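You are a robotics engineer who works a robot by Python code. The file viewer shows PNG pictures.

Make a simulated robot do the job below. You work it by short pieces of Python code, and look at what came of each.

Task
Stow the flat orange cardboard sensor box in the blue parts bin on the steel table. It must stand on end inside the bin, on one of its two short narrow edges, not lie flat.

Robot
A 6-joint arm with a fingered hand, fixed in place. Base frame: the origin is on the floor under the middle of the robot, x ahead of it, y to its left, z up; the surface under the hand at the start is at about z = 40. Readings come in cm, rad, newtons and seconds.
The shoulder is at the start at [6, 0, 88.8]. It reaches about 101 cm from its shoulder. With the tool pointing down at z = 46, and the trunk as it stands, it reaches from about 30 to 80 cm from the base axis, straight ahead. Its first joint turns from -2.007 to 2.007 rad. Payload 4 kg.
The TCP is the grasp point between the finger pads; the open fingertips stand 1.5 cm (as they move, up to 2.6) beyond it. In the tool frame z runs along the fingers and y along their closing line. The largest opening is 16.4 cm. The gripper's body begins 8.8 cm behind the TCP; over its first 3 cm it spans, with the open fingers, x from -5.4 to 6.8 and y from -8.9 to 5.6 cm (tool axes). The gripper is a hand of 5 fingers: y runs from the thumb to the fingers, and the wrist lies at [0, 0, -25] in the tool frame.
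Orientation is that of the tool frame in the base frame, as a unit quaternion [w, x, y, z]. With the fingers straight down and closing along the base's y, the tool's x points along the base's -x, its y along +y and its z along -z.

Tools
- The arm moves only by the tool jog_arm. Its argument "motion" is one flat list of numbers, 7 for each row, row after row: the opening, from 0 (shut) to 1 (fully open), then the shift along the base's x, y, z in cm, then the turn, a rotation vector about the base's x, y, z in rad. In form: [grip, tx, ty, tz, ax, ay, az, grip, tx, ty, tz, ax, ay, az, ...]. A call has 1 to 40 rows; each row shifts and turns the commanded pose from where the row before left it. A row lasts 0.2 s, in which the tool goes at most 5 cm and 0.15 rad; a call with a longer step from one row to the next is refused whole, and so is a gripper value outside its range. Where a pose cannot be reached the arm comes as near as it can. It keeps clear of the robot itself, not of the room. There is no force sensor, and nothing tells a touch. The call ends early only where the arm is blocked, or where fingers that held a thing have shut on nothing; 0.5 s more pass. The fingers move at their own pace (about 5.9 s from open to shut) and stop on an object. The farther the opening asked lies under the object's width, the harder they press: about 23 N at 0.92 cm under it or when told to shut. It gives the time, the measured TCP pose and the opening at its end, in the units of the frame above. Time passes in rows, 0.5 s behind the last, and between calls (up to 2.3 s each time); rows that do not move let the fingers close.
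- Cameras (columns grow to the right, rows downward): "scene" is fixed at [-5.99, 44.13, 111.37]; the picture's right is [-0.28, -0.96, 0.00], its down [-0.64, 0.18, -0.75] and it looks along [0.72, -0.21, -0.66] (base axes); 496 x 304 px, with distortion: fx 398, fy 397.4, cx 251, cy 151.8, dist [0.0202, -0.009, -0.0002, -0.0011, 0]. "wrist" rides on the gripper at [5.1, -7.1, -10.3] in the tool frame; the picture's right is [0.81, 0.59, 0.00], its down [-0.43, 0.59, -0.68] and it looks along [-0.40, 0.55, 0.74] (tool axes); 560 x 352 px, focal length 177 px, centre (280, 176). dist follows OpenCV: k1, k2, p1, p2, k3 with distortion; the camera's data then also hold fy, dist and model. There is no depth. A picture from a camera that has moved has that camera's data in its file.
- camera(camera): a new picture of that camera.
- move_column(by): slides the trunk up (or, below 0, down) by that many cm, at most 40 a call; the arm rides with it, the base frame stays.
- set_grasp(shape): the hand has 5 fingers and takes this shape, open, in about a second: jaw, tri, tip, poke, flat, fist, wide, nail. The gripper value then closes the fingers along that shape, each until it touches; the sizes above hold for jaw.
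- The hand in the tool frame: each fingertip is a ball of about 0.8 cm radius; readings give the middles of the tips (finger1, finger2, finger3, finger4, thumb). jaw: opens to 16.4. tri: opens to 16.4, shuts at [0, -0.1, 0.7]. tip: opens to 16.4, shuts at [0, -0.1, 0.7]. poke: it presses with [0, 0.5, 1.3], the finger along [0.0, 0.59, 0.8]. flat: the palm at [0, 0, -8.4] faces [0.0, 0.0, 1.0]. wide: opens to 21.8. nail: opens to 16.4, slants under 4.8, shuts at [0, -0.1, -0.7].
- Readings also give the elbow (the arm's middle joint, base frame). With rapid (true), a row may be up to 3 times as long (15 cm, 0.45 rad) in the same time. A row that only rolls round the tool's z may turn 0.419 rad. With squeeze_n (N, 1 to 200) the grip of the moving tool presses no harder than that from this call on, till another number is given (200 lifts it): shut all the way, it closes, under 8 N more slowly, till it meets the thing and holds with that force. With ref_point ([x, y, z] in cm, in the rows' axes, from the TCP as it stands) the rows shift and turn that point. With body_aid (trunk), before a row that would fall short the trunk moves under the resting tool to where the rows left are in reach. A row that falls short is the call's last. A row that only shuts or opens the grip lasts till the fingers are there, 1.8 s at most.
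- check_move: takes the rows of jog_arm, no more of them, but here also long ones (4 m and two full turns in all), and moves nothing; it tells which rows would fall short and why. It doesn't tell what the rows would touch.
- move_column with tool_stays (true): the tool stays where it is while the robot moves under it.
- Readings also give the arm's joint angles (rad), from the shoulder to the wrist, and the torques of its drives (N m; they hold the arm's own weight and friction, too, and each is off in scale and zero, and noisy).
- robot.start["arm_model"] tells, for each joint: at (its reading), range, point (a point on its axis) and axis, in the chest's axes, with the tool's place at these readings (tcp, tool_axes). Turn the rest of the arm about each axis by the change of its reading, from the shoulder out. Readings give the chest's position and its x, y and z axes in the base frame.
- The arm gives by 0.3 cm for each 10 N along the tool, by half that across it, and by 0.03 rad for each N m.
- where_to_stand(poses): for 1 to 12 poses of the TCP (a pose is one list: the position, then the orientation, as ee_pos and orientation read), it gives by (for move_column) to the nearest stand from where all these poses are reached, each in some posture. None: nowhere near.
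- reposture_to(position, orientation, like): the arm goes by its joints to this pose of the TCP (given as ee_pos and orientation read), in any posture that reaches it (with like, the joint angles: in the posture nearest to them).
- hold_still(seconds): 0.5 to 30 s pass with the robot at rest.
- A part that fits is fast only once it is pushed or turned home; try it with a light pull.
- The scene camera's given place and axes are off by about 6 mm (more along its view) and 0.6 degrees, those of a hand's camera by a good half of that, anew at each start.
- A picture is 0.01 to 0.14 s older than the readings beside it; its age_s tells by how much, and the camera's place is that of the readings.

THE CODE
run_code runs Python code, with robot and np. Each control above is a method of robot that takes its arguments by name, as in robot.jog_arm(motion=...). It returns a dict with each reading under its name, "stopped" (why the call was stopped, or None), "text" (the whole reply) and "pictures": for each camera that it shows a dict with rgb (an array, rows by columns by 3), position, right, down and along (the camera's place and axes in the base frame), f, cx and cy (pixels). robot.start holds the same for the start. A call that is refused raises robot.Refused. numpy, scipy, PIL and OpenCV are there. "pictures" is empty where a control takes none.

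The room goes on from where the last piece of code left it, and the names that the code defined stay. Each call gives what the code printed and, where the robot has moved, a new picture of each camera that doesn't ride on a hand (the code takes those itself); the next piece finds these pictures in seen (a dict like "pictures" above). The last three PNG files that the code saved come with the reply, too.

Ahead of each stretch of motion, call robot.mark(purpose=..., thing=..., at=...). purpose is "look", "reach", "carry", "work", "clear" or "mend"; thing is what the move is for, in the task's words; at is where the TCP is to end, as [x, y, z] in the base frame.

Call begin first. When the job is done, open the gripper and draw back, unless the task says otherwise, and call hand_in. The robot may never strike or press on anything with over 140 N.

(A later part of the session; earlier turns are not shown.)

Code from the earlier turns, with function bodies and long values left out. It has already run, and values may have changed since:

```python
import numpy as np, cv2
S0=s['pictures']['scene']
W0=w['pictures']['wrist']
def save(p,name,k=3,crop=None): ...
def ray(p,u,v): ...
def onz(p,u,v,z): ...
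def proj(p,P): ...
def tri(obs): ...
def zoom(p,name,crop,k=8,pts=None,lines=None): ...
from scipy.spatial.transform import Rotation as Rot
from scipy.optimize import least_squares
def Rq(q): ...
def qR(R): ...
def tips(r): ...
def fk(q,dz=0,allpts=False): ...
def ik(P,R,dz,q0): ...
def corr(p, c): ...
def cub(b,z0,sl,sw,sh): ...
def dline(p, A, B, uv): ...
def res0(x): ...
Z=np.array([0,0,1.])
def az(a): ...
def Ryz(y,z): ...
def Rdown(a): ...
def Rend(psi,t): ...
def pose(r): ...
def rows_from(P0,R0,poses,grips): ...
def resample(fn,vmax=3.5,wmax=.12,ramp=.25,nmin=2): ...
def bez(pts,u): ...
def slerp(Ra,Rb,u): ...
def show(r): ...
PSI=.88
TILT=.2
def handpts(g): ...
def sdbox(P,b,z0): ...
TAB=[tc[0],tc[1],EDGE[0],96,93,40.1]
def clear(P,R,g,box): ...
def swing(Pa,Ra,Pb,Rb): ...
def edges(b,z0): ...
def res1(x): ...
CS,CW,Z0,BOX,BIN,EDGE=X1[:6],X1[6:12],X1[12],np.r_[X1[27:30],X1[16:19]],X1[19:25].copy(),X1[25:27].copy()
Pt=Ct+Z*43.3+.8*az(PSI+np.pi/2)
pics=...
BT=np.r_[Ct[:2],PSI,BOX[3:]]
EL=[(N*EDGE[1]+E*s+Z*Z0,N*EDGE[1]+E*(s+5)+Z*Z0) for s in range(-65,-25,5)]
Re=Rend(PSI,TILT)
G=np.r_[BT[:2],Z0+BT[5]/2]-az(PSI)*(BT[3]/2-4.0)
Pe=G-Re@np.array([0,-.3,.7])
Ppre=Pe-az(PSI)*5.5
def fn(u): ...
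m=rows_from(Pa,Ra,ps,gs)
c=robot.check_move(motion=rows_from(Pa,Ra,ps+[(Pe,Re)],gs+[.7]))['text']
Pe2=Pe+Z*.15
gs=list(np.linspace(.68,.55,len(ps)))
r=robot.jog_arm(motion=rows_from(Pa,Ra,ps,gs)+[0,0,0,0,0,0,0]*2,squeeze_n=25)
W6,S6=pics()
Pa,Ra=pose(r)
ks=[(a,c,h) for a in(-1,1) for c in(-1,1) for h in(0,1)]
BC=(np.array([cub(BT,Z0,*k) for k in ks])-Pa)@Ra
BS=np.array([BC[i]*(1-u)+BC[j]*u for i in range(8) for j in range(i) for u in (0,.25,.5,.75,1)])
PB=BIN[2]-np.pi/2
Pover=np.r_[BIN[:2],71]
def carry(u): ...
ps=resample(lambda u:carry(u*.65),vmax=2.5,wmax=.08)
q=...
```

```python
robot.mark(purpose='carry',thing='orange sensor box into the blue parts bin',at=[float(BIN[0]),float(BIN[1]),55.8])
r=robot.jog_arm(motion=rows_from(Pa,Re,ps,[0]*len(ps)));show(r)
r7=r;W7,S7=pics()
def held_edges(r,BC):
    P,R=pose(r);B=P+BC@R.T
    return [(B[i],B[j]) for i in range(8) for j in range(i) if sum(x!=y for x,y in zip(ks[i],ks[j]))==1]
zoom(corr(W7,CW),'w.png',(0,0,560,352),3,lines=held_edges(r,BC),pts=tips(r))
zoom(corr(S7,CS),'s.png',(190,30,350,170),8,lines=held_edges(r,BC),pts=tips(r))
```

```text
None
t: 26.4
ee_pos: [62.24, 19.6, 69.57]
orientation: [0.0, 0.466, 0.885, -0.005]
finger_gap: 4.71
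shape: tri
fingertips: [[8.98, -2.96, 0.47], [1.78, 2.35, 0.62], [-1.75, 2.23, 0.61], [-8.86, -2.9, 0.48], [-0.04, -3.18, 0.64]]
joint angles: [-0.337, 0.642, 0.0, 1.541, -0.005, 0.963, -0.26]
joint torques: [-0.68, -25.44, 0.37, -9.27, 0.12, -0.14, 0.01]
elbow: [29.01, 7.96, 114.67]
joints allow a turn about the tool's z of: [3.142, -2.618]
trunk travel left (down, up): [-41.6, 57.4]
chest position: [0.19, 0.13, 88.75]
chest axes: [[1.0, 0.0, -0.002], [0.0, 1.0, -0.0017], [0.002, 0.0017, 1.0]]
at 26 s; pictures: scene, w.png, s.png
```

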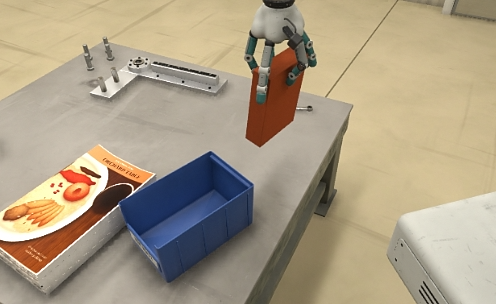

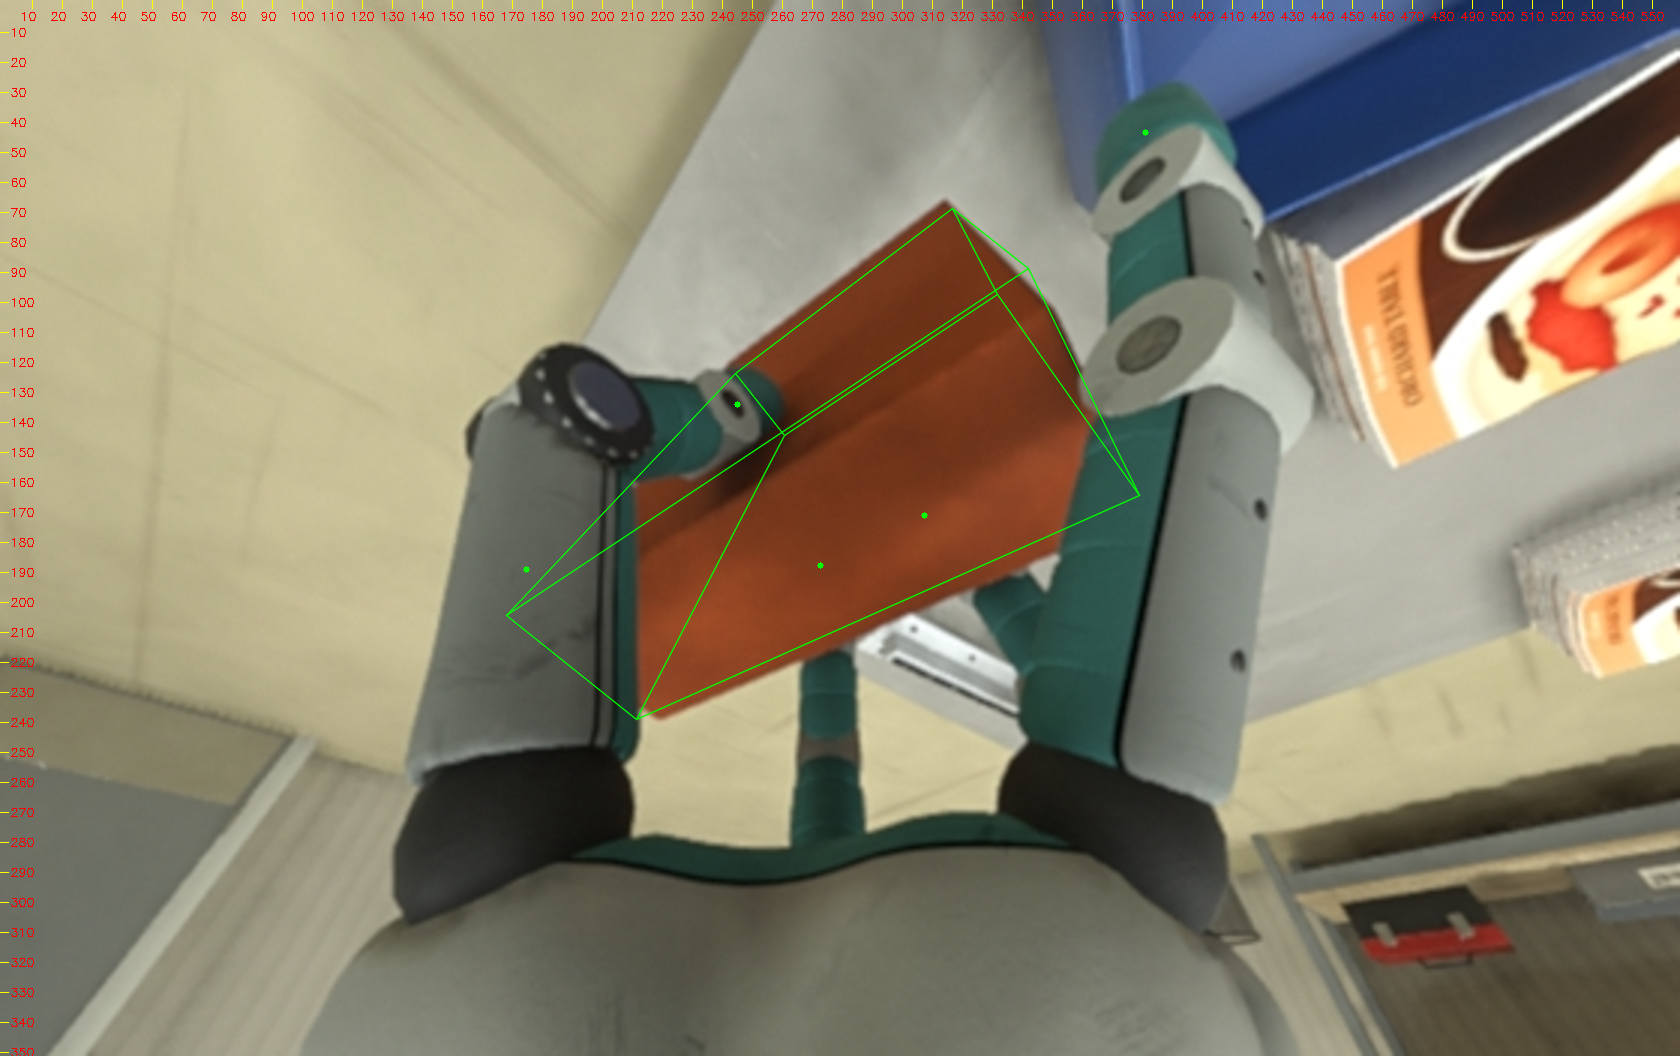

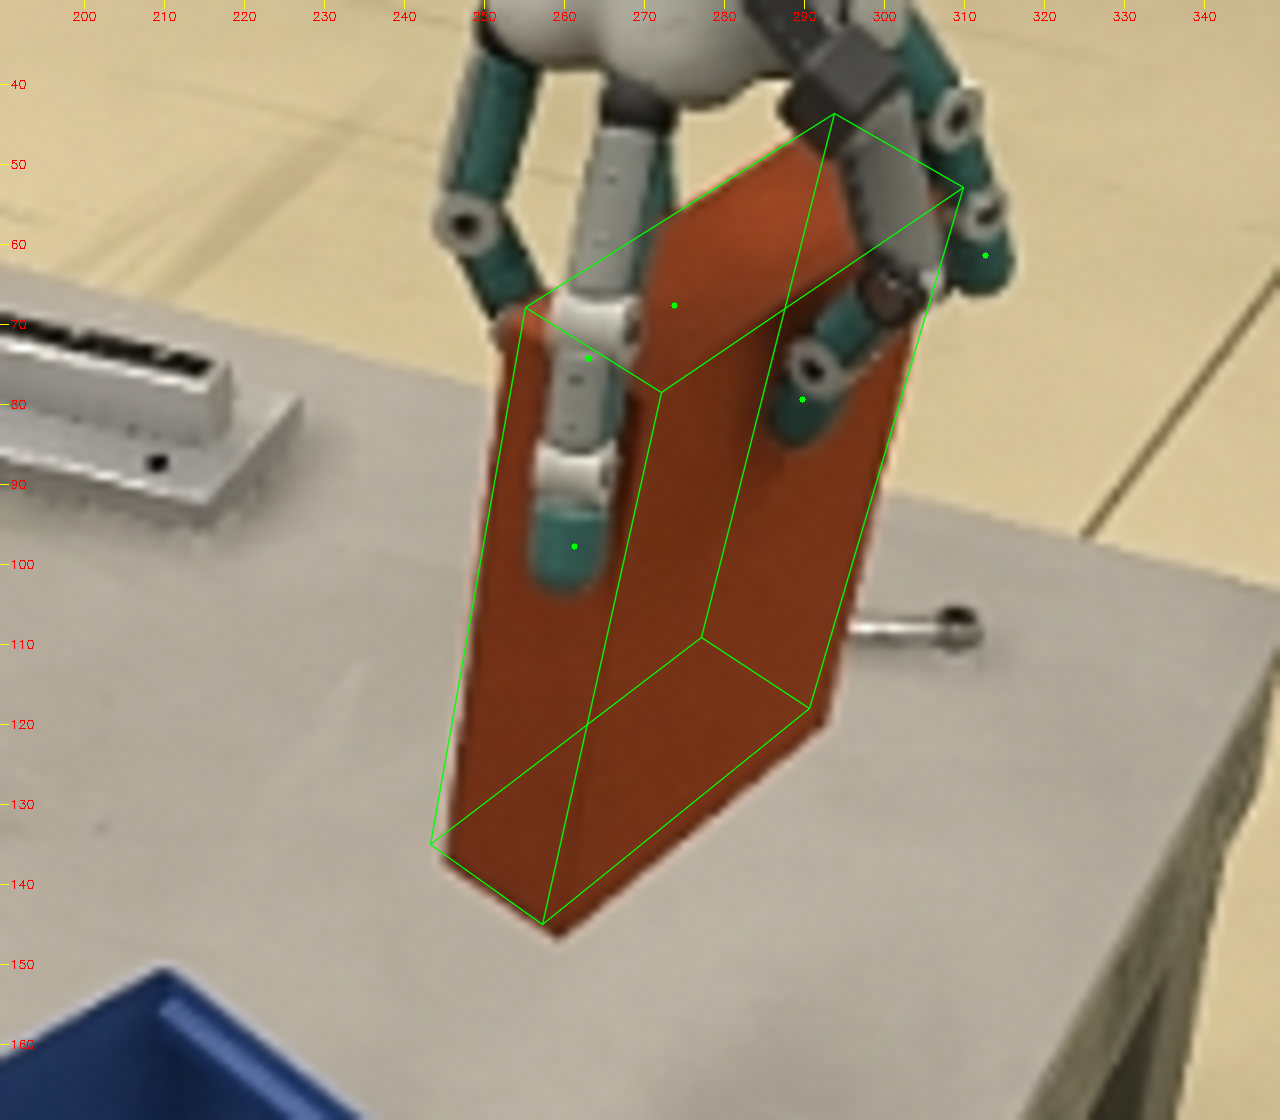

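```python
def boxpts(x,dim):
    # x: centre(3), rotvec(3) ; upright frame: columns L(down), W, H
    R=Rot.from_rotvec(x[3:6]).as_matrix()@np.stack([-Z,az(PB-np.pi/2),az(PB)],1)
    return (lambda k: x[:3]+R@(np.array([k[0]/2,k[1]/2,k[2]-.5])*dim)),R
def fitbox(obs,lines,x0,free=True):
    def f(x):
        dim=x[6:9];c,R=boxpts(x,dim);r=list((dim-BOX[3:])/.1)
        cam={id(p):corr(p,(CS+x[9:15]) if 'dist' in p else (CW+x[15:21])) for p in [o[0] for o in obs+lines]}
        r+=list(x[9:15]/np.array([.1,.1,.15,.001,.001,.002]))+list(x[15:21]/np.array([.1,.1,.1,.004,.004,.004]))
        for p,k,uv in obs: r.extend((proj(cam[id(p)],c(k))[0]-uv)/.6)
        for p,k1,k2,uv in lines: r.append(dline(cam[id(p)],c(k1),c(k2),uv)/.6)
        return np.array(r)
    s=least_squares(f,np.r_[x0,BOX[3:],np.zeros(12)]);print(s.x[:9],np.sqrt(np.diag(np.linalg.inv(s.jac.T@s.jac)))[:9]);print(s.fun.round(1))
    return s.x
x=fitbox([(S7,(1,-1,1),(244.5,137)),(S7,(1,-1,0),(259.3,147)),(S7,(1,1,0),(293,119.7)),(S7,(-1,-1,1),(252.8,68.7)),(W7,(1,-1,0),(314.5,65.7)),(W7,(-1,-1,0),(351,102.5)),(W7,(-1,1,1),(219,239.3))],
 [(S7,(-1,-1,1),(-1,1,1),(275,55.2)),(S7,(-1,-1,1),(-1,1,1),(288,47.5)),(S7,(-1,1,0),(1,1,0),(304,71)),(W7,(1,-1,0),(1,1,0),(241,121.5)),(W7,(-1,-1,1),(-1,1,1),(352,183)),(W7,(-1,-1,0),(-1,1,0),(213,184))],[63,20,63,0,0,0])
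c,Rb=boxpts(x,x[6:9]);Pa,Ra=pose(r)
BC=(np.array([c(k) for k in ks])-Pa)@Ra;print(BC);print(Ra.T@Rb)
zoom(corr(W7,CW),'w.png',(0,0,560,352),3,lines=held_edges(r,BC),pts=tips(r))
zoom(corr(S7,CS),'s.png',(100,30,350,300),5,lines=held_edges(r,BC)+edges(BIN,Z0),pts=tips(r))
# bin floor from the start pictures
Sc,Wc=corr(S0,CS),corr(W0,CW)
def binrel(P): d=P-np.r_[BIN[:2],Z0];return np.array([d@az(BIN[2]),d@az(PB),d[2]]).round(2)
for z in (40.1,40.4,40.8,41.3):
    print(z,[binrel(onz(Sc,*q,z)) for q in [(213.5,189),(140,235)]],[binrel(onz(Wc,*q,z)) for q in [(249.5,134.5),(315.5,164),(337,139)]])
```

```text
[62.778 19.779 63.096  0.06  -0.116  0.125 18.791 12.874  4.25 ] [0.123 0.098 0.113 0.004 0.004 0.005 0.089 0.084 0.046]
[-0.2 -0.4  0.6 -0.5 -0.4 -0.3  0.3 -0.3 -0.3 -0.4 -0.5  0.1 -0.1  0.1  0.1  0.8  0.3 -0.3 -0.3  0.3  0.7 -0.8 -0.2  0.8  0.7 -0.4 -0.7 -0.5 -0.5
  0.4  0.7  0.1 -0.6  0.   1.3]
[[ 6.373 -2.712 -2.531]
 [ 6.309  1.496 -3.123]
 [-6.5   -2.908 -2.546]
 [-6.563  1.3   -3.138]
 [ 6.311 -0.096 16.076]
 [ 6.248  4.112 15.485]
 [-6.562 -0.292 16.061]
 [-6.625  3.916 15.469]]
[[-0.003 -1.    -0.015]
 [ 0.139 -0.015  0.99 ]
 [ 0.99  -0.001 -0.139]]
40.1 [array([-11.12,   6.88,   0.05]), array([9.29, 6.91, 0.05])] [array([-9.48,  6.75,  0.05]), array([11.05,  6.8 ,  0.05]), array([11.14, -2.62,  0.05])]
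40.4 [array([-10.96,   6.64,   0.35]), array([9.36, 6.68, 0.35])] [array([-9.51,  6.57,  0.35]), array([10.87,  6.63,  0.35]), array([10.96, -2.73,  0.35])]
40.8 [array([-10.75,   6.33,   0.75]), array([9.46, 6.36, 0.75])] [array([-9.54,  6.34,  0.75]), array([10.63,  6.39,  0.75]), array([10.72, -2.87,  0.75])]
41.3 [array([-10.49,   5.93,   1.25]), array([9.58, 5.97, 1.25])] [array([-9.59,  6.05,  1.25]), array([10.33,  6.1 ,  1.25]), array([10.42, -3.05,  1.25])]
at 26 s; pictures: w.png, s.png
```

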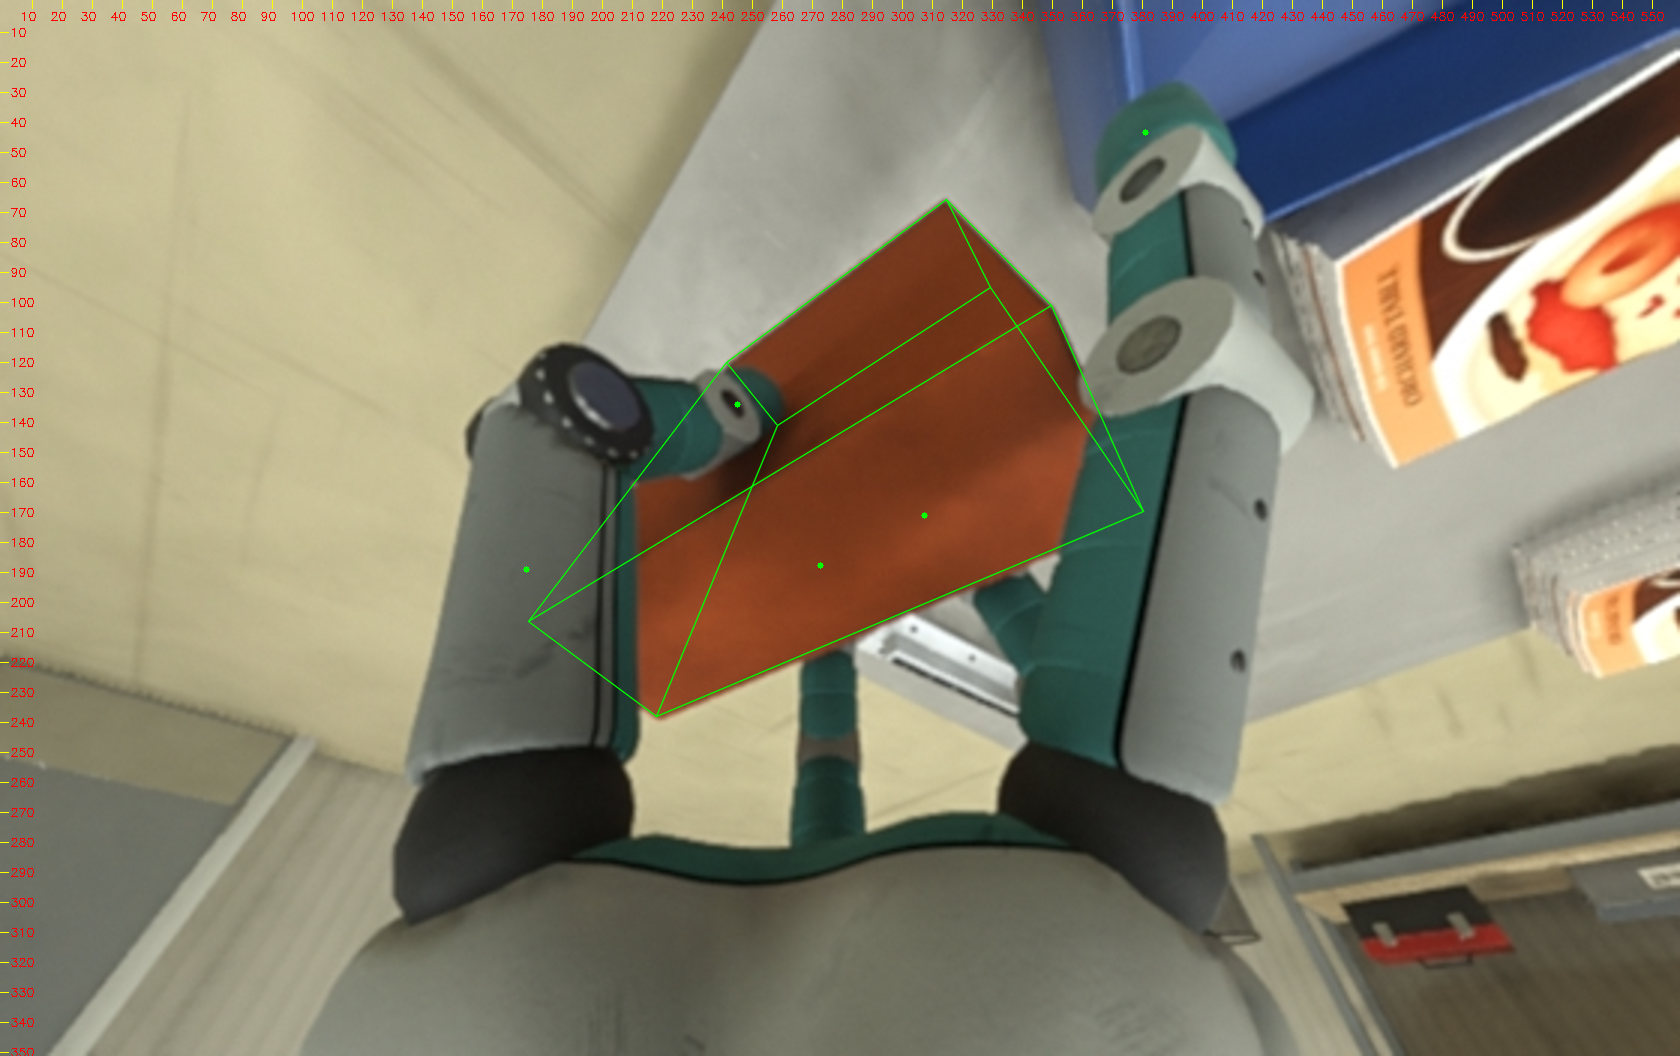

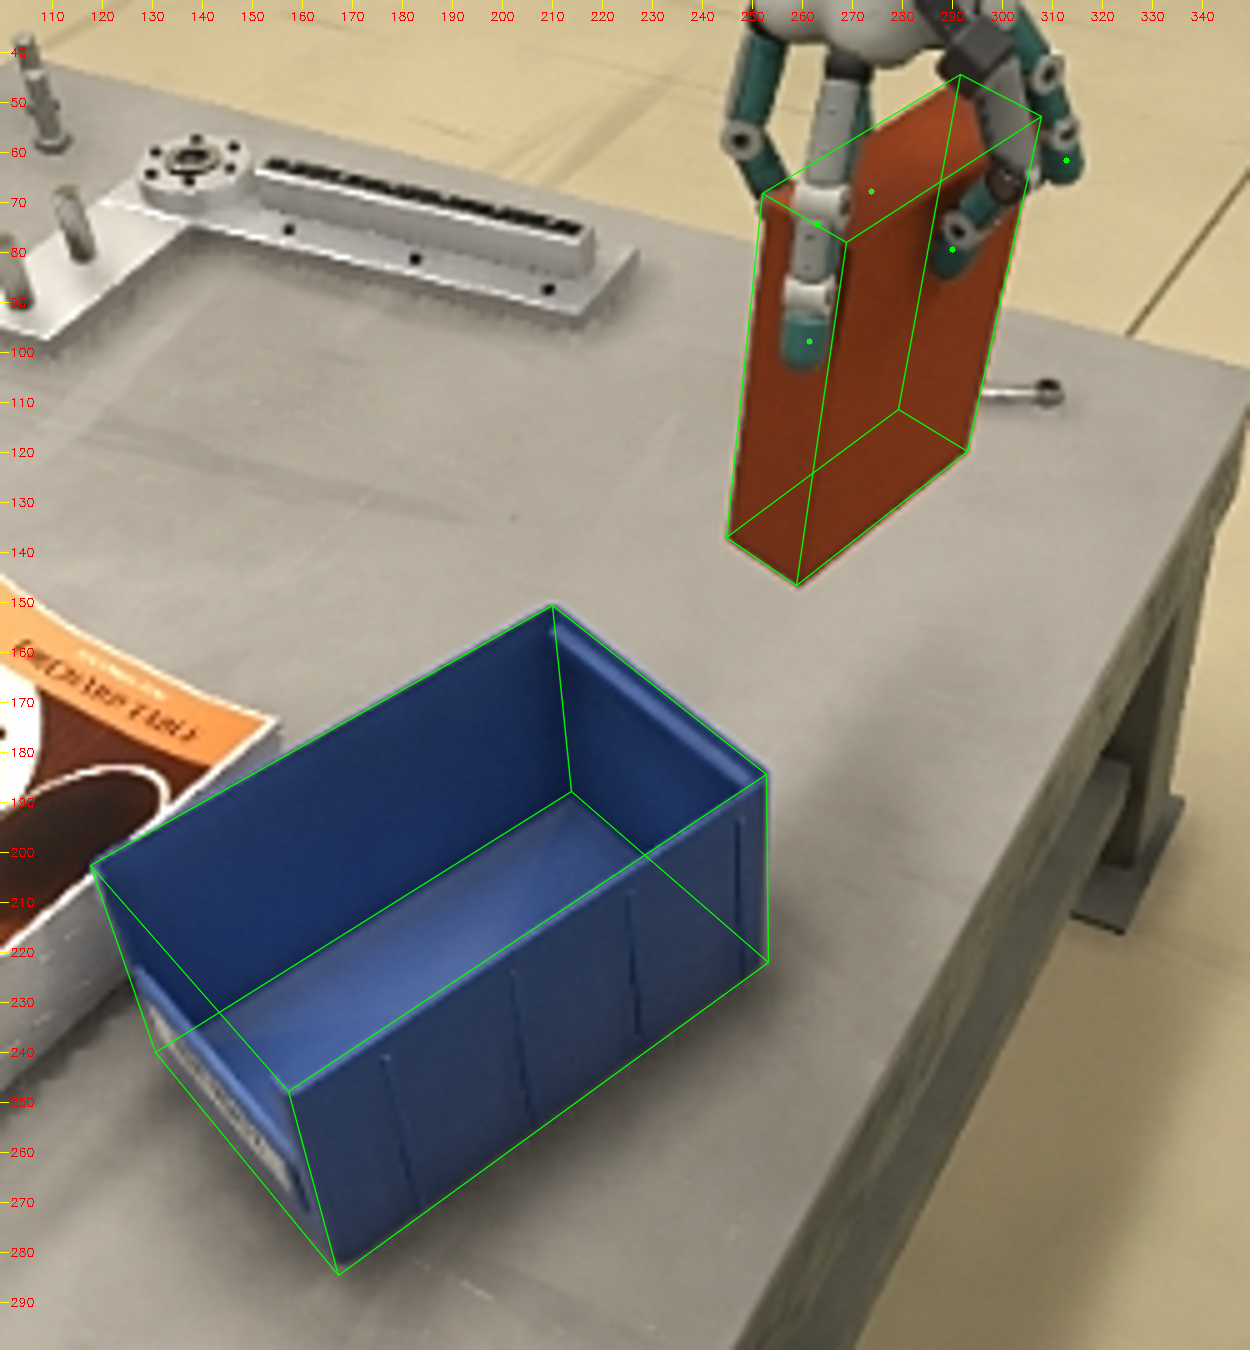

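```python
Rhb=Ra.T@Rb
Rup=np.stack([-Z,az(PB-np.pi/2),az(PB)],1)
Rf=Rup@Rhb.T
bot=BC[4:].mean(0);B0=Pa+Ra@bot
Bf=np.r_[BIN[:2],41.4];Bc=np.r_[BIN[:2],55.6]
dirn=(Bc-B0);dirn[2]=0;dirn/=np.linalg.norm(dirn)
A1=Bc-dirn*7;A2=Bc-Z*5
def fn(u):
    if u<.5: B=bez([B0,(B0+A1)/2*[1,1,0]+Z*55.6,A1],u/.5)
    elif u<.75: B=bez([A1,Bc,A2],(u-.5)/.25)
    else: B=bez([A2,Bf],(u-.75)/.25)
    R=slerp(Ra,Rf,min(1,u/.55));return B-R@bot,R
ps=resample(fn,vmax=2.3,wmax=.08)
print([round(float(sdbox(P+BS@R.T,BIN,Z0).min()),1) for P,R in ps]);print([binrel(P+R@bot).tolist() for P,R in ps])
m=rows_from(Pa,Ra,ps,[0]*len(ps))
c=robot.check_move(motion=m)['text'];print(c)
if 'every row is in reach' in c:
    robot.mark(purpose='carry',thing='orange sensor box into the blue parts bin',at=[float(v) for v in ps[-1][0]-Z*1.05])
    r=robot.jog_arm(motion=m);show(r);print(ps[-1][0])
    r8=r;W8,S8=pics()
    zoom(corr(W8,CW),'w.png',(0,0,560,352),3,lines=held_edges(r,BC),pts=tips(r))
    zoom(corr(S8,CS),'s.png',(105,100,275,290),7,lines=held_edges(r,BC),pts=tips(r))
    P,R=pose(r);print(P+BC@R.T)
```

```text
[7.1, 5.9, 4.2, 2.9, 2.8, 3.1, 3.2, 3.3, 3.4, 3.4, 3.0, 2.1, 0.3, -1.9, -4.1, -6.1, -4.1, -5.3, -6.0]
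[[-25.01, 2.58, 13.87], [-23.56, 2.43, 14.12], [-21.38, 2.21, 14.47], [-19.19, 1.98, 14.78], [-16.98, 1.75, 15.03], [-14.77, 1.52, 15.23], [-12.55, 1.3, 15.39], [-10.33, 1.07, 15.49], [-8.1, 0.84, 15.54], [-5.87, 0.61, 15.51], [-3.67, 0.38, 15.17], [-1.66, 0.17, 14.24], [-0.33, 0.03, 12.49], [0.0, 0.0, 10.29], [0.0, 0.0, 8.05], [0.0, 0.0, 5.82], [0.0, 0.0, 3.58], [0.0, 0.0, 2.09], [0.0, 0.0, 1.35]]
every row is in reach
fingertips at the last pose, as now bent (base frame): [[43.5, 49.2, 57.1], [51.4, 45.1, 56.3], [53.0, 42.1, 56.3], [51.7, 33.3, 57.0], [47.4, 41.1, 57.0]]
None
t: 30.8
ee_pos: [50.15, 42.41, 57.13]
orientation: [-0.041, 0.519, 0.852, -0.056]
finger_gap: 4.74
shape: tri
fingertips: [[8.98, -2.96, 0.47], [1.78, 2.35, 0.62], [-1.81, 2.22, 0.63], [-8.86, -2.9, 0.48], [-0.04, -3.18, 0.64]]
joint angles: [-0.747, 0.963, 0.0, 1.321, 0.056, 0.983, 0.236]
joint torques: [-0.79, -28.56, 0.42, -8.35, 0.12, 0.19, 0.04]
elbow: [28.9, 21.3, 105.87]
joints allow a turn about the tool's z of: [2.618, -3.142]
trunk travel left (down, up): [-41.6, 57.4]
chest position: [0.19, 0.21, 88.76]
chest axes: [[1.0, 0.0, -0.0017], [0.0, 1.0, -0.0027], [0.0017, 0.0027, 1.0]]
[50.22  42.503 57.286]
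[[45.17  46.974 60.086]
 [48.977 48.864 60.09 ]
 [50.894 35.444 59.977]
 [54.701 37.333 59.981]
 [45.118 47.126 41.296]
 [48.925 49.016 41.301]
 [50.843 35.595 41.187]
 [54.649 37.485 41.191]]
at 31 s; pictures: scene, w.png, s.png
```

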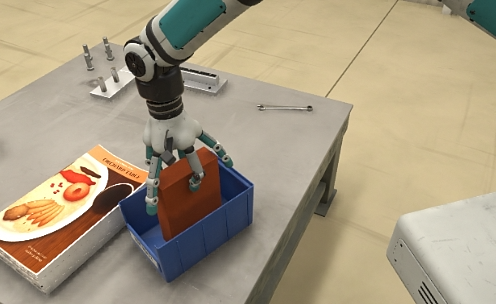

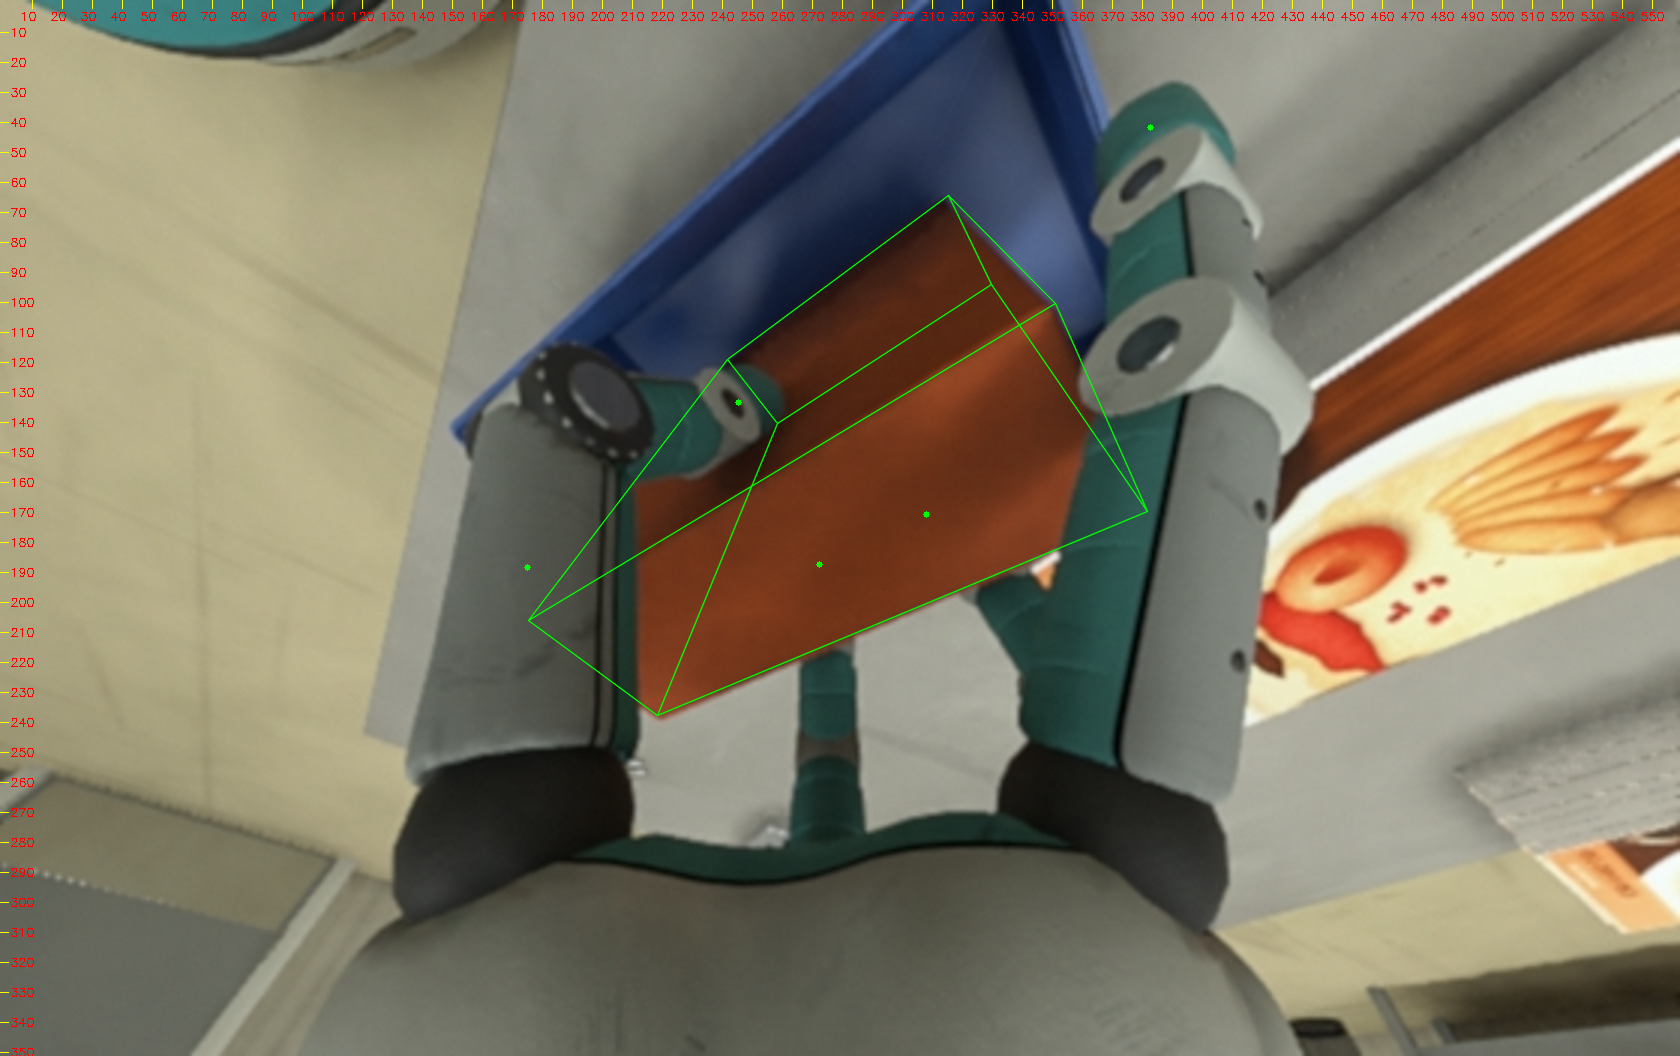

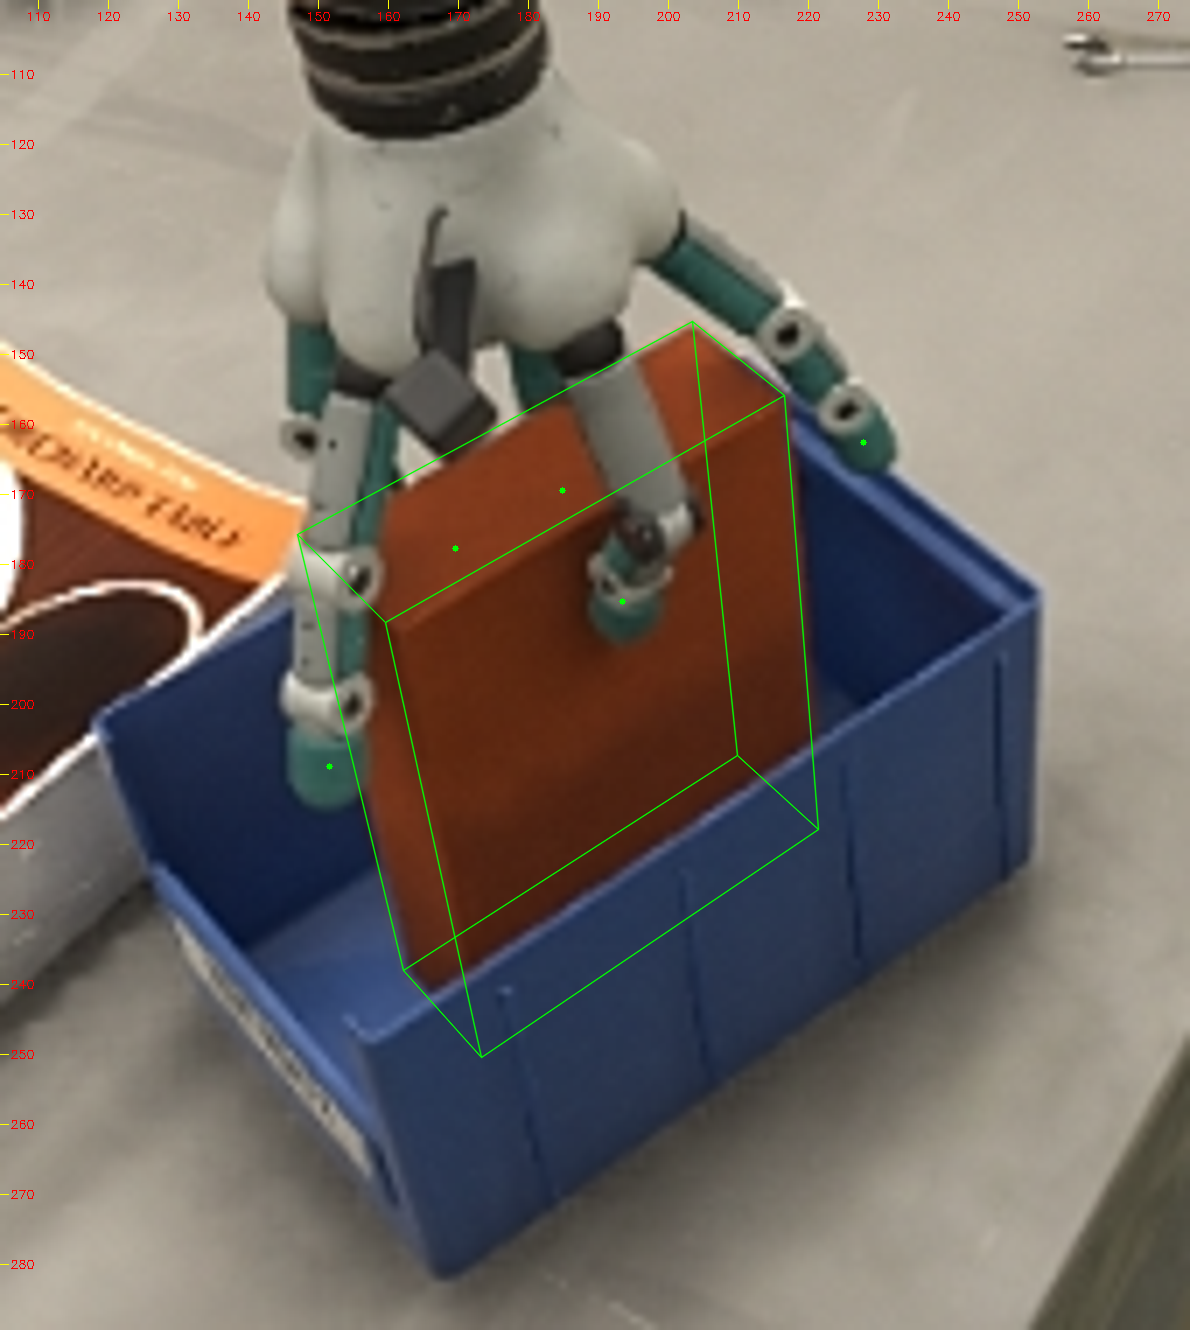

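```python
r=robot.jog_arm(motion=[0,0,0,-.4,0,0,0, 0,0,0,-.35,0,0,0, 0,0,0,-.25,0,0,0]);show(r)
r9=r;W9,S9=pics()
zoom(corr(W9,CW),'w.png',(0,0,560,352),3,lines=held_edges(r,BC),pts=tips(r))
zoom(corr(S9,CS),'s.png',(105,100,275,290),7,lines=held_edges(r,BC),pts=tips(r))
P,R=pose(r);print(P+BC@R.T)
```

```text
None
t: 31.7
ee_pos: [50.15, 42.51, 56.09]
orientation: [-0.041, 0.519, 0.852, -0.056]
finger_gap: 4.73
shape: tri
fingertips: [[8.98, -2.96, 0.47], [1.78, 2.35, 0.62], [-1.81, 2.22, 0.63], [-8.86, -2.9, 0.48], [-0.04, -3.18, 0.64]]
joint angles: [-0.747, 0.983, 0.0, 1.316, 0.056, 0.969, 0.236]
joint torques: [-0.68, -29.02, 0.34, -8.56, 0.14, 0.2, -0.02]
elbow: [28.77, 21.38, 104.87]
joints allow a turn about the tool's z of: [2.618, -3.142]
trunk travel left (down, up): [-41.6, 57.4]
chest position: [0.19, 0.21, 88.76]
chest axes: [[1.0, 0.0, -0.0017], [0.0, 1.0, -0.0028], [0.0017, 0.0028, 1.0]]
[[45.17  47.074 59.046]
 [48.977 48.964 59.05 ]
 [50.894 35.544 58.937]
 [54.701 37.433 58.941]
 [45.118 47.226 40.256]
 [48.925 49.116 40.261]
 [50.843 35.695 40.147]
 [54.649 37.585 40.151]]
at 32 s; pictures: scene, w.png, s.png
```

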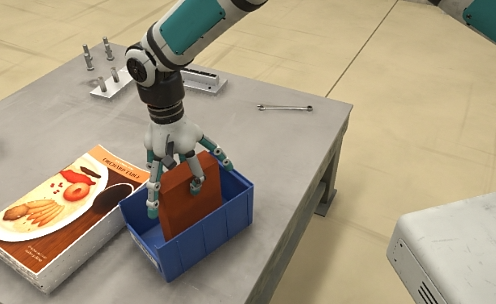

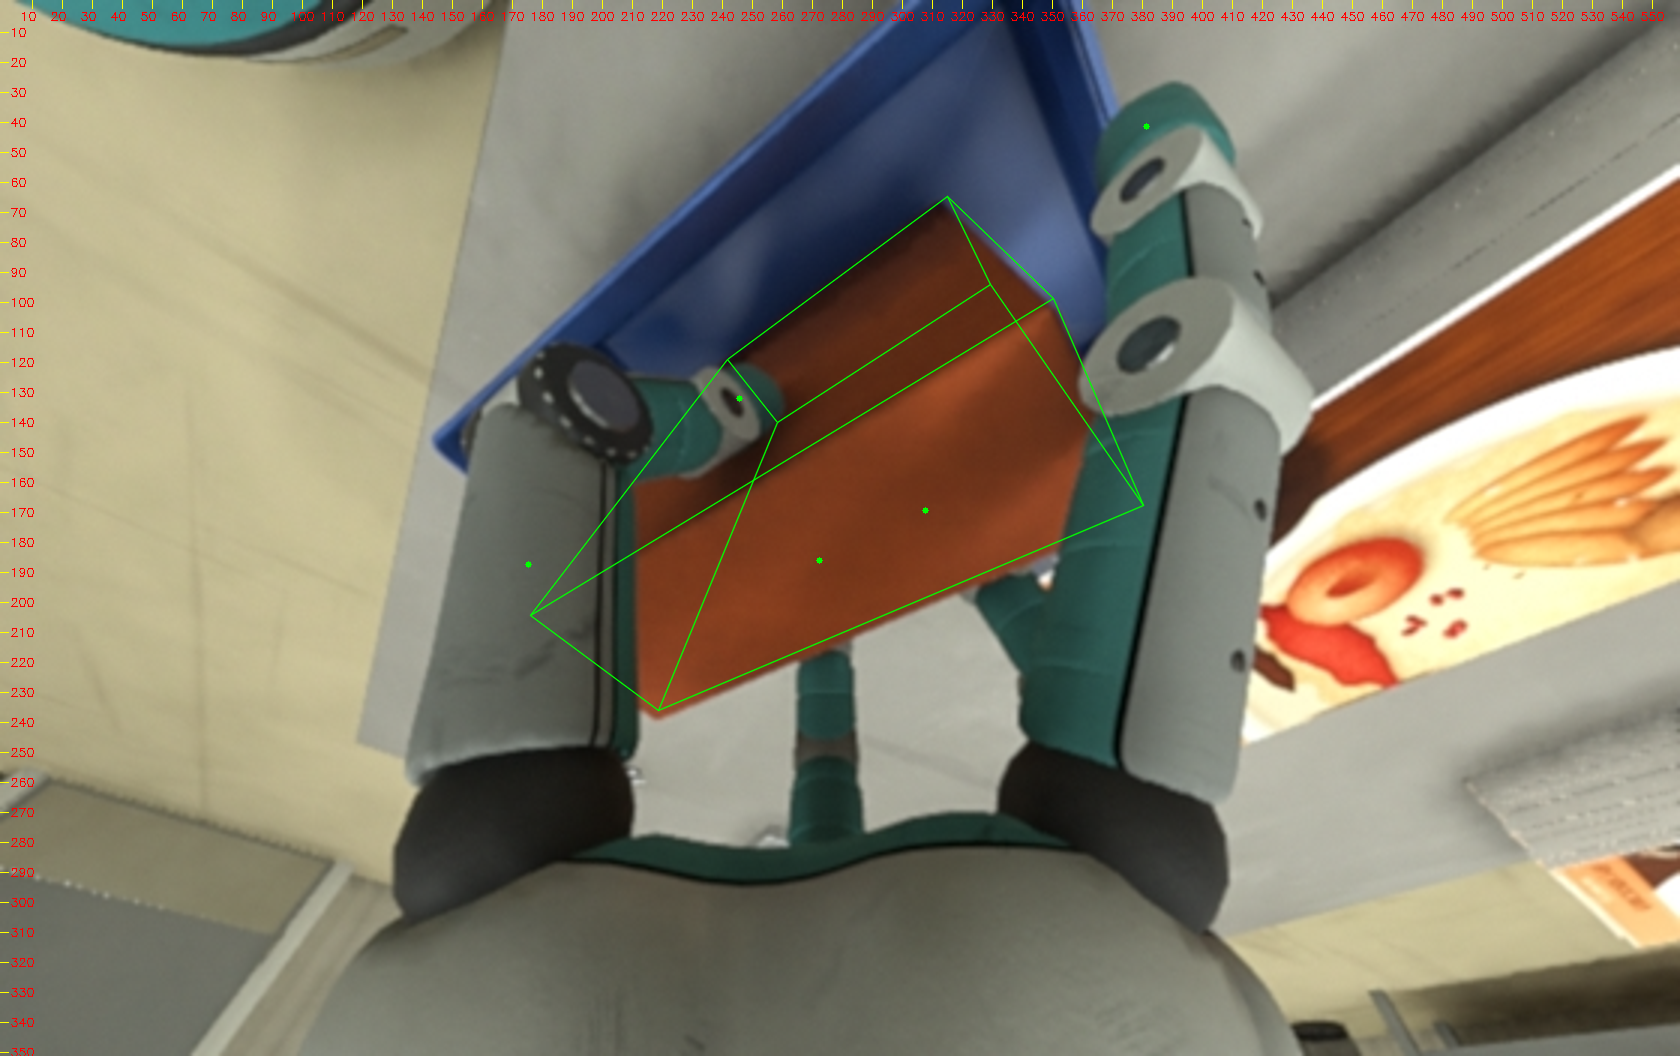

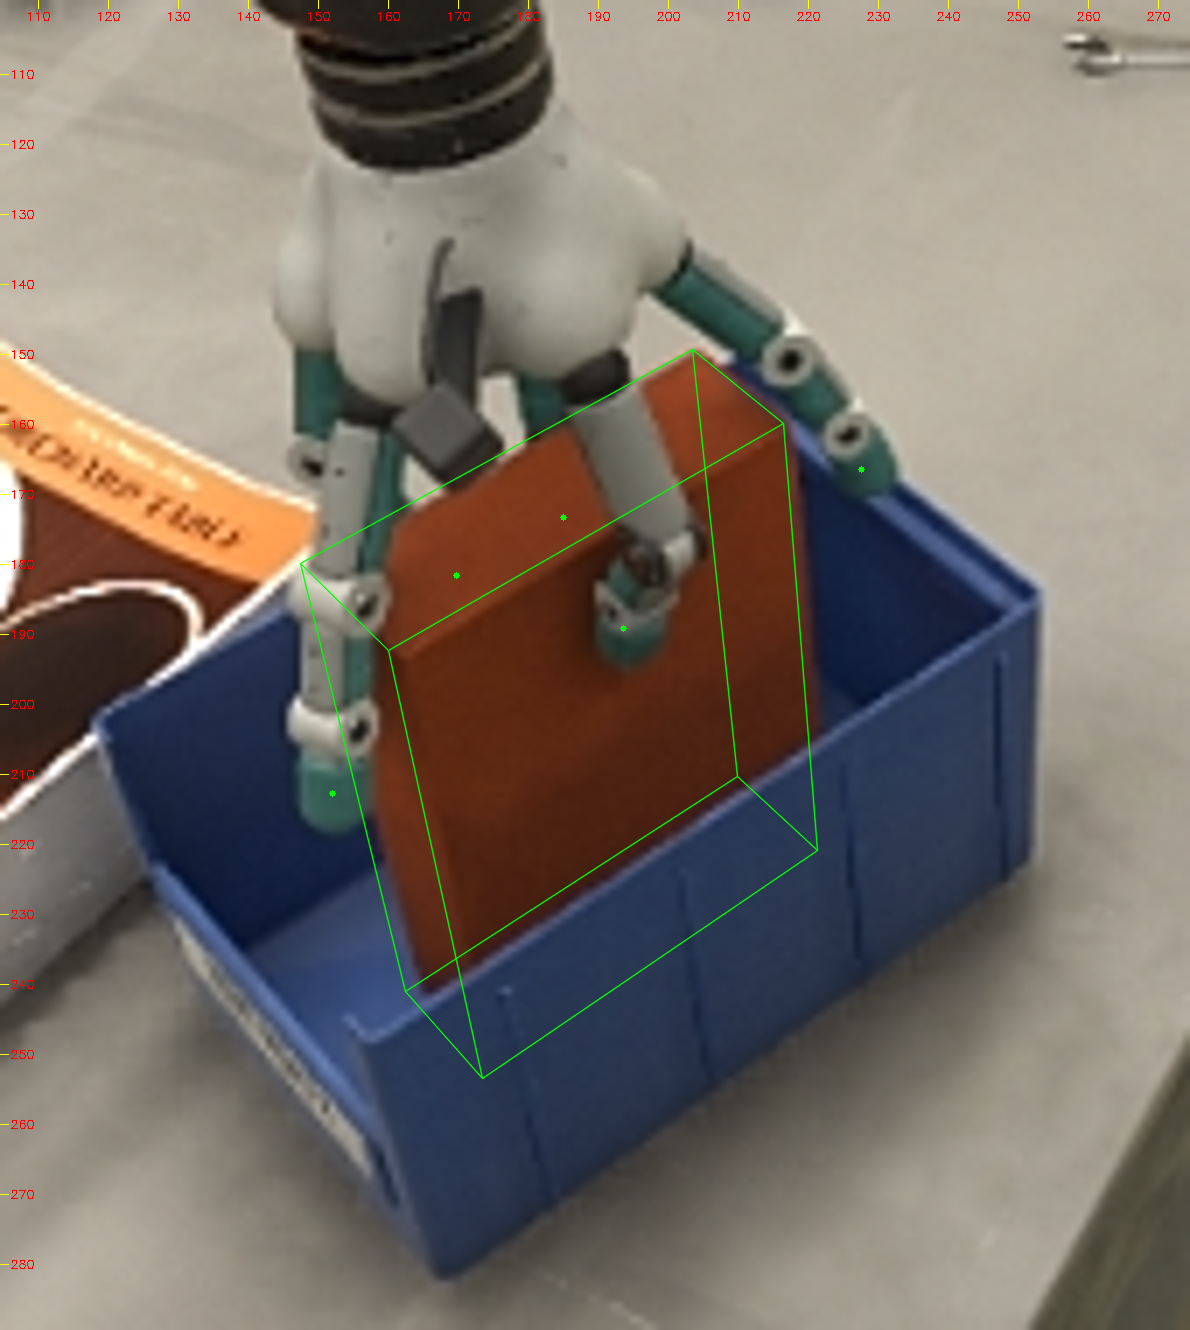

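```python
r=robot.jog_arm(motion=[0,0,0,-.15,0,0,0, 0,0,0,-.15,0,0,0]);show(r)
r10=r;W10,S10=pics()
zoom(corr(W10,CW),'w.png',(0,0,560,352),3,lines=held_edges(r,BC),pts=tips(r))
def shift(A,B,c):
    a=cv2.cvtColor(A['rgb'],cv2.COLOR_RGB2GRAY)[c[1]:c[3],c[0]:c[2]].astype(np.float32);b=cv2.cvtColor(B['rgb'],cv2.COLOR_RGB2GRAY).astype(np.float32)
    M=np.array([[1,0,c[0]],[0,1,c[1]]],np.float32)
    _,M=cv2.findTransformECC(a,b,M,cv2.MOTION_TRANSLATION,(3,100,1e-5),None,3);return M[:,2]-c[:2]
print('box top corner',shift(S8,S9,(194,143,208,153)),shift(S9,S10,(194,146,208,157)))
print('hand',shift(S8,S9,(150,110,195,150)),shift(S9,S10,(150,110,195,150)))
print('in hand',shift(W8,W9,(216,215,260,245)),shift(W9,W10,(216,215,260,245)))
```

```text
None
t: 32.4
ee_pos: [50.3, 42.55, 56.1]
orientation: [-0.041, 0.519, 0.852, -0.056]
finger_gap: 4.74
shape: tri
fingertips: [[8.98, -2.96, 0.47], [1.78, 2.35, 0.62], [-1.81, 2.22, 0.63], [-8.86, -2.9, 0.48], [-0.04, -3.18, 0.64]]
joint angles: [-0.745, 0.986, 0.0, 1.311, 0.058, 0.97, 0.234]
joint torques: [-1.14, -25.17, 0.28, -6.97, 0.19, 0.19, 0.03]
elbow: [29.25, 21.45, 104.82]
joints allow a turn about the tool's z of: [2.618, -3.142]
trunk travel left (down, up): [-41.6, 57.4]
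chest position: [0.17, 0.19, 88.78]
chest axes: [[1.0, -0.0001, -0.0014], [0.0001, 1.0, -0.0024], [0.0014, 0.0024, 1.0]]
box top corner [ 86.398 147.512] [-0.051  0.309]
hand [0.852 4.354] [-0.156  0.08 ]
in hand [-0.927  0.072] [ 0.344 -0.218]
at 32 s; pictures: scene, w.png
```

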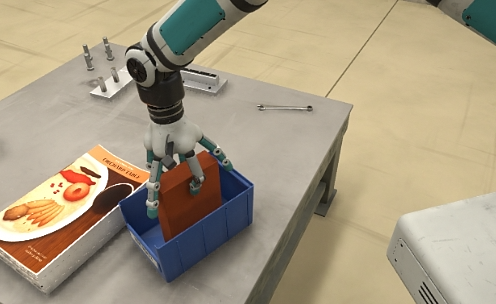

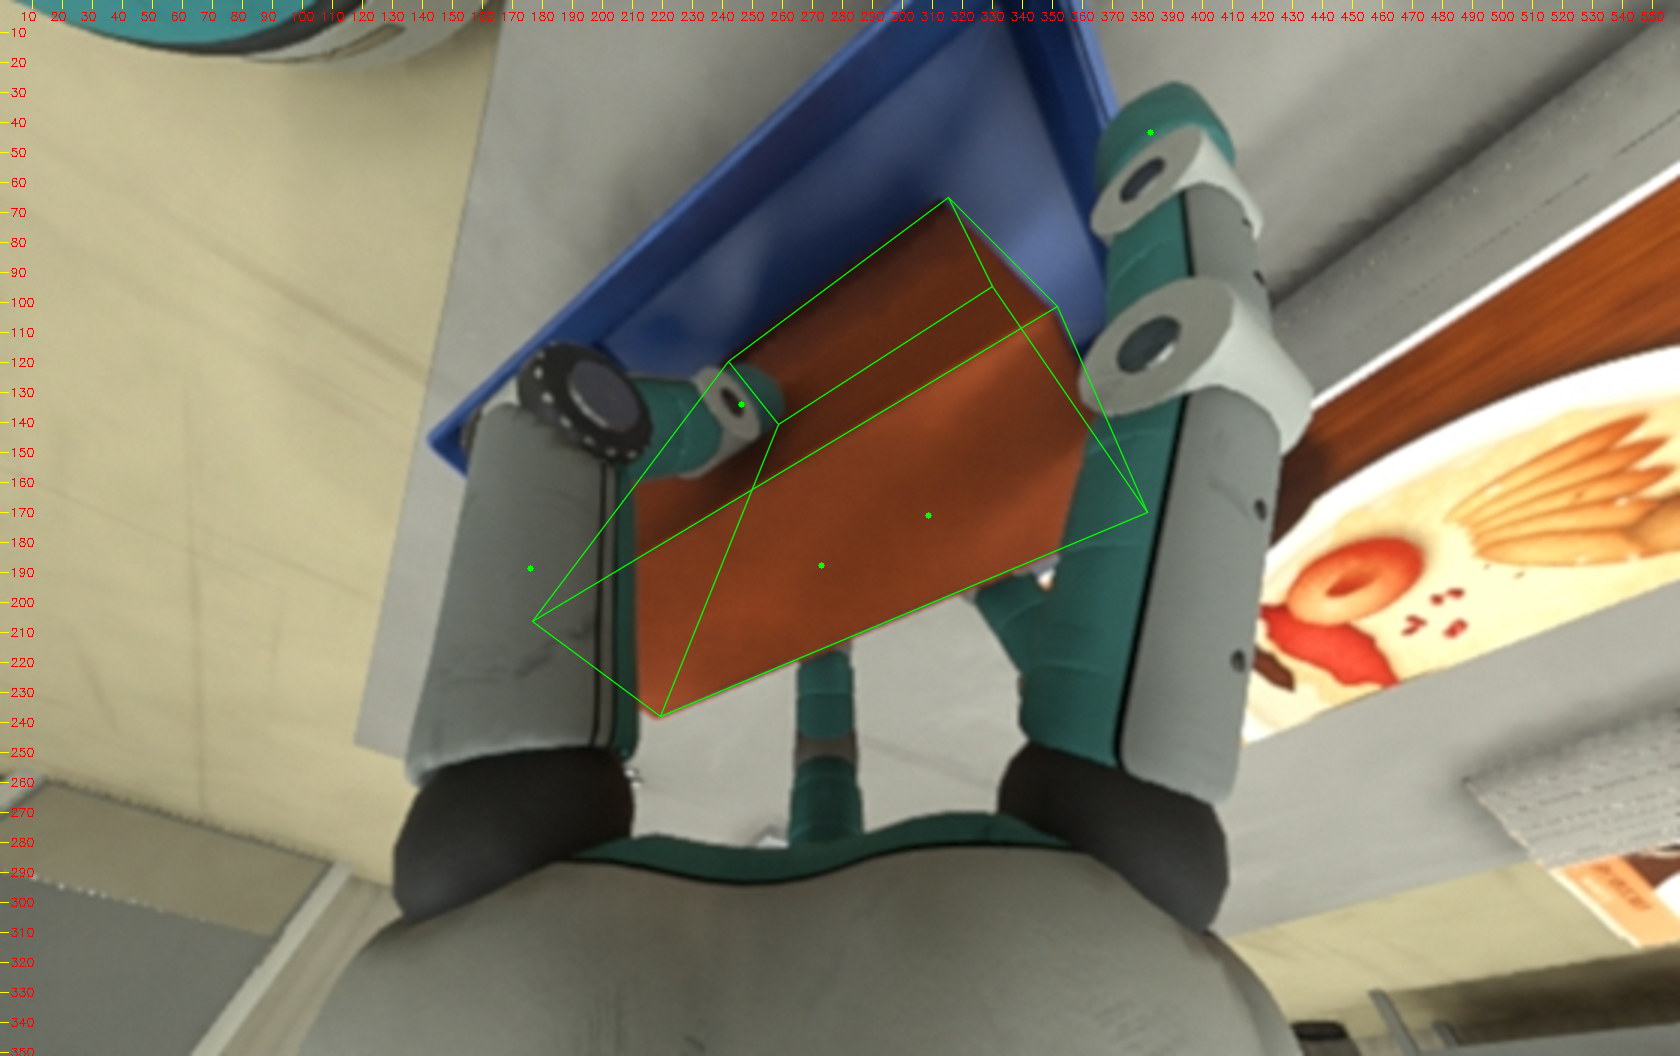

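```python
Pa,Ra=pose(r);Pb=Pa+Z*16
ps=resample(lambda u:(Pa*(1-u)+Pb*u,Ra),vmax=2.5)
m=[.62,0,0,0,0,0,0]+rows_from(Pa,Ra,ps,[1]*len(ps))
c=robot.check_move(motion=m)['text'];print(c)
if 'every row is in reach' in c:
    robot.mark(purpose='clear',thing='orange sensor box',at=[float(v) for v in Pb])
    r=robot.jog_arm(motion=m);show(r)
    W11,S11=pics()
    save(W11,'w.png',2)
    zoom(corr(S11,CS),'s.png',(105,100,275,290),7,lines=held_edges(r10,BC))
```

```text
every row is in reach
fingertips at the last pose, as now bent (base frame): [[43.5, 49.2, 71.8], [51.4, 45.1, 71.0], [52.9, 41.9, 71.0], [51.7, 33.3, 71.7], [47.4, 41.1, 71.7]]
None
t: 36.3
ee_pos: [50.24, 42.73, 71.92]
orientation: [-0.041, 0.519, 0.852, -0.056]
finger_gap: 16.31
shape: tri
fingertips: [[11.27, -3.68, -1.14], [5.32, 7.28, 0.62], [-5.23, 7.29, 0.76], [-11.12, -3.58, -1.04], [-0.11, -9.0, 0.65]]
joint angles: [-0.747, 0.744, 0.0, 1.307, 0.049, 1.216, 0.25]
joint torques: [-0.77, -25.17, 0.02, -8.97, 0.04, 0.21, 0.06]
elbow: [25.39, 18.09, 112.07]
joints allow a turn about the tool's z of: [2.618, -3.142]
trunk travel left (down, up): [-41.6, 57.4]
chest position: [0.16, 0.19, 88.77]
chest axes: [[1.0, 0.0, -0.0014], [0.0, 1.0, -0.0025], [0.0014, 0.0025, 1.0]]
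at 36 s; pictures: scene, w.png, s.png
```

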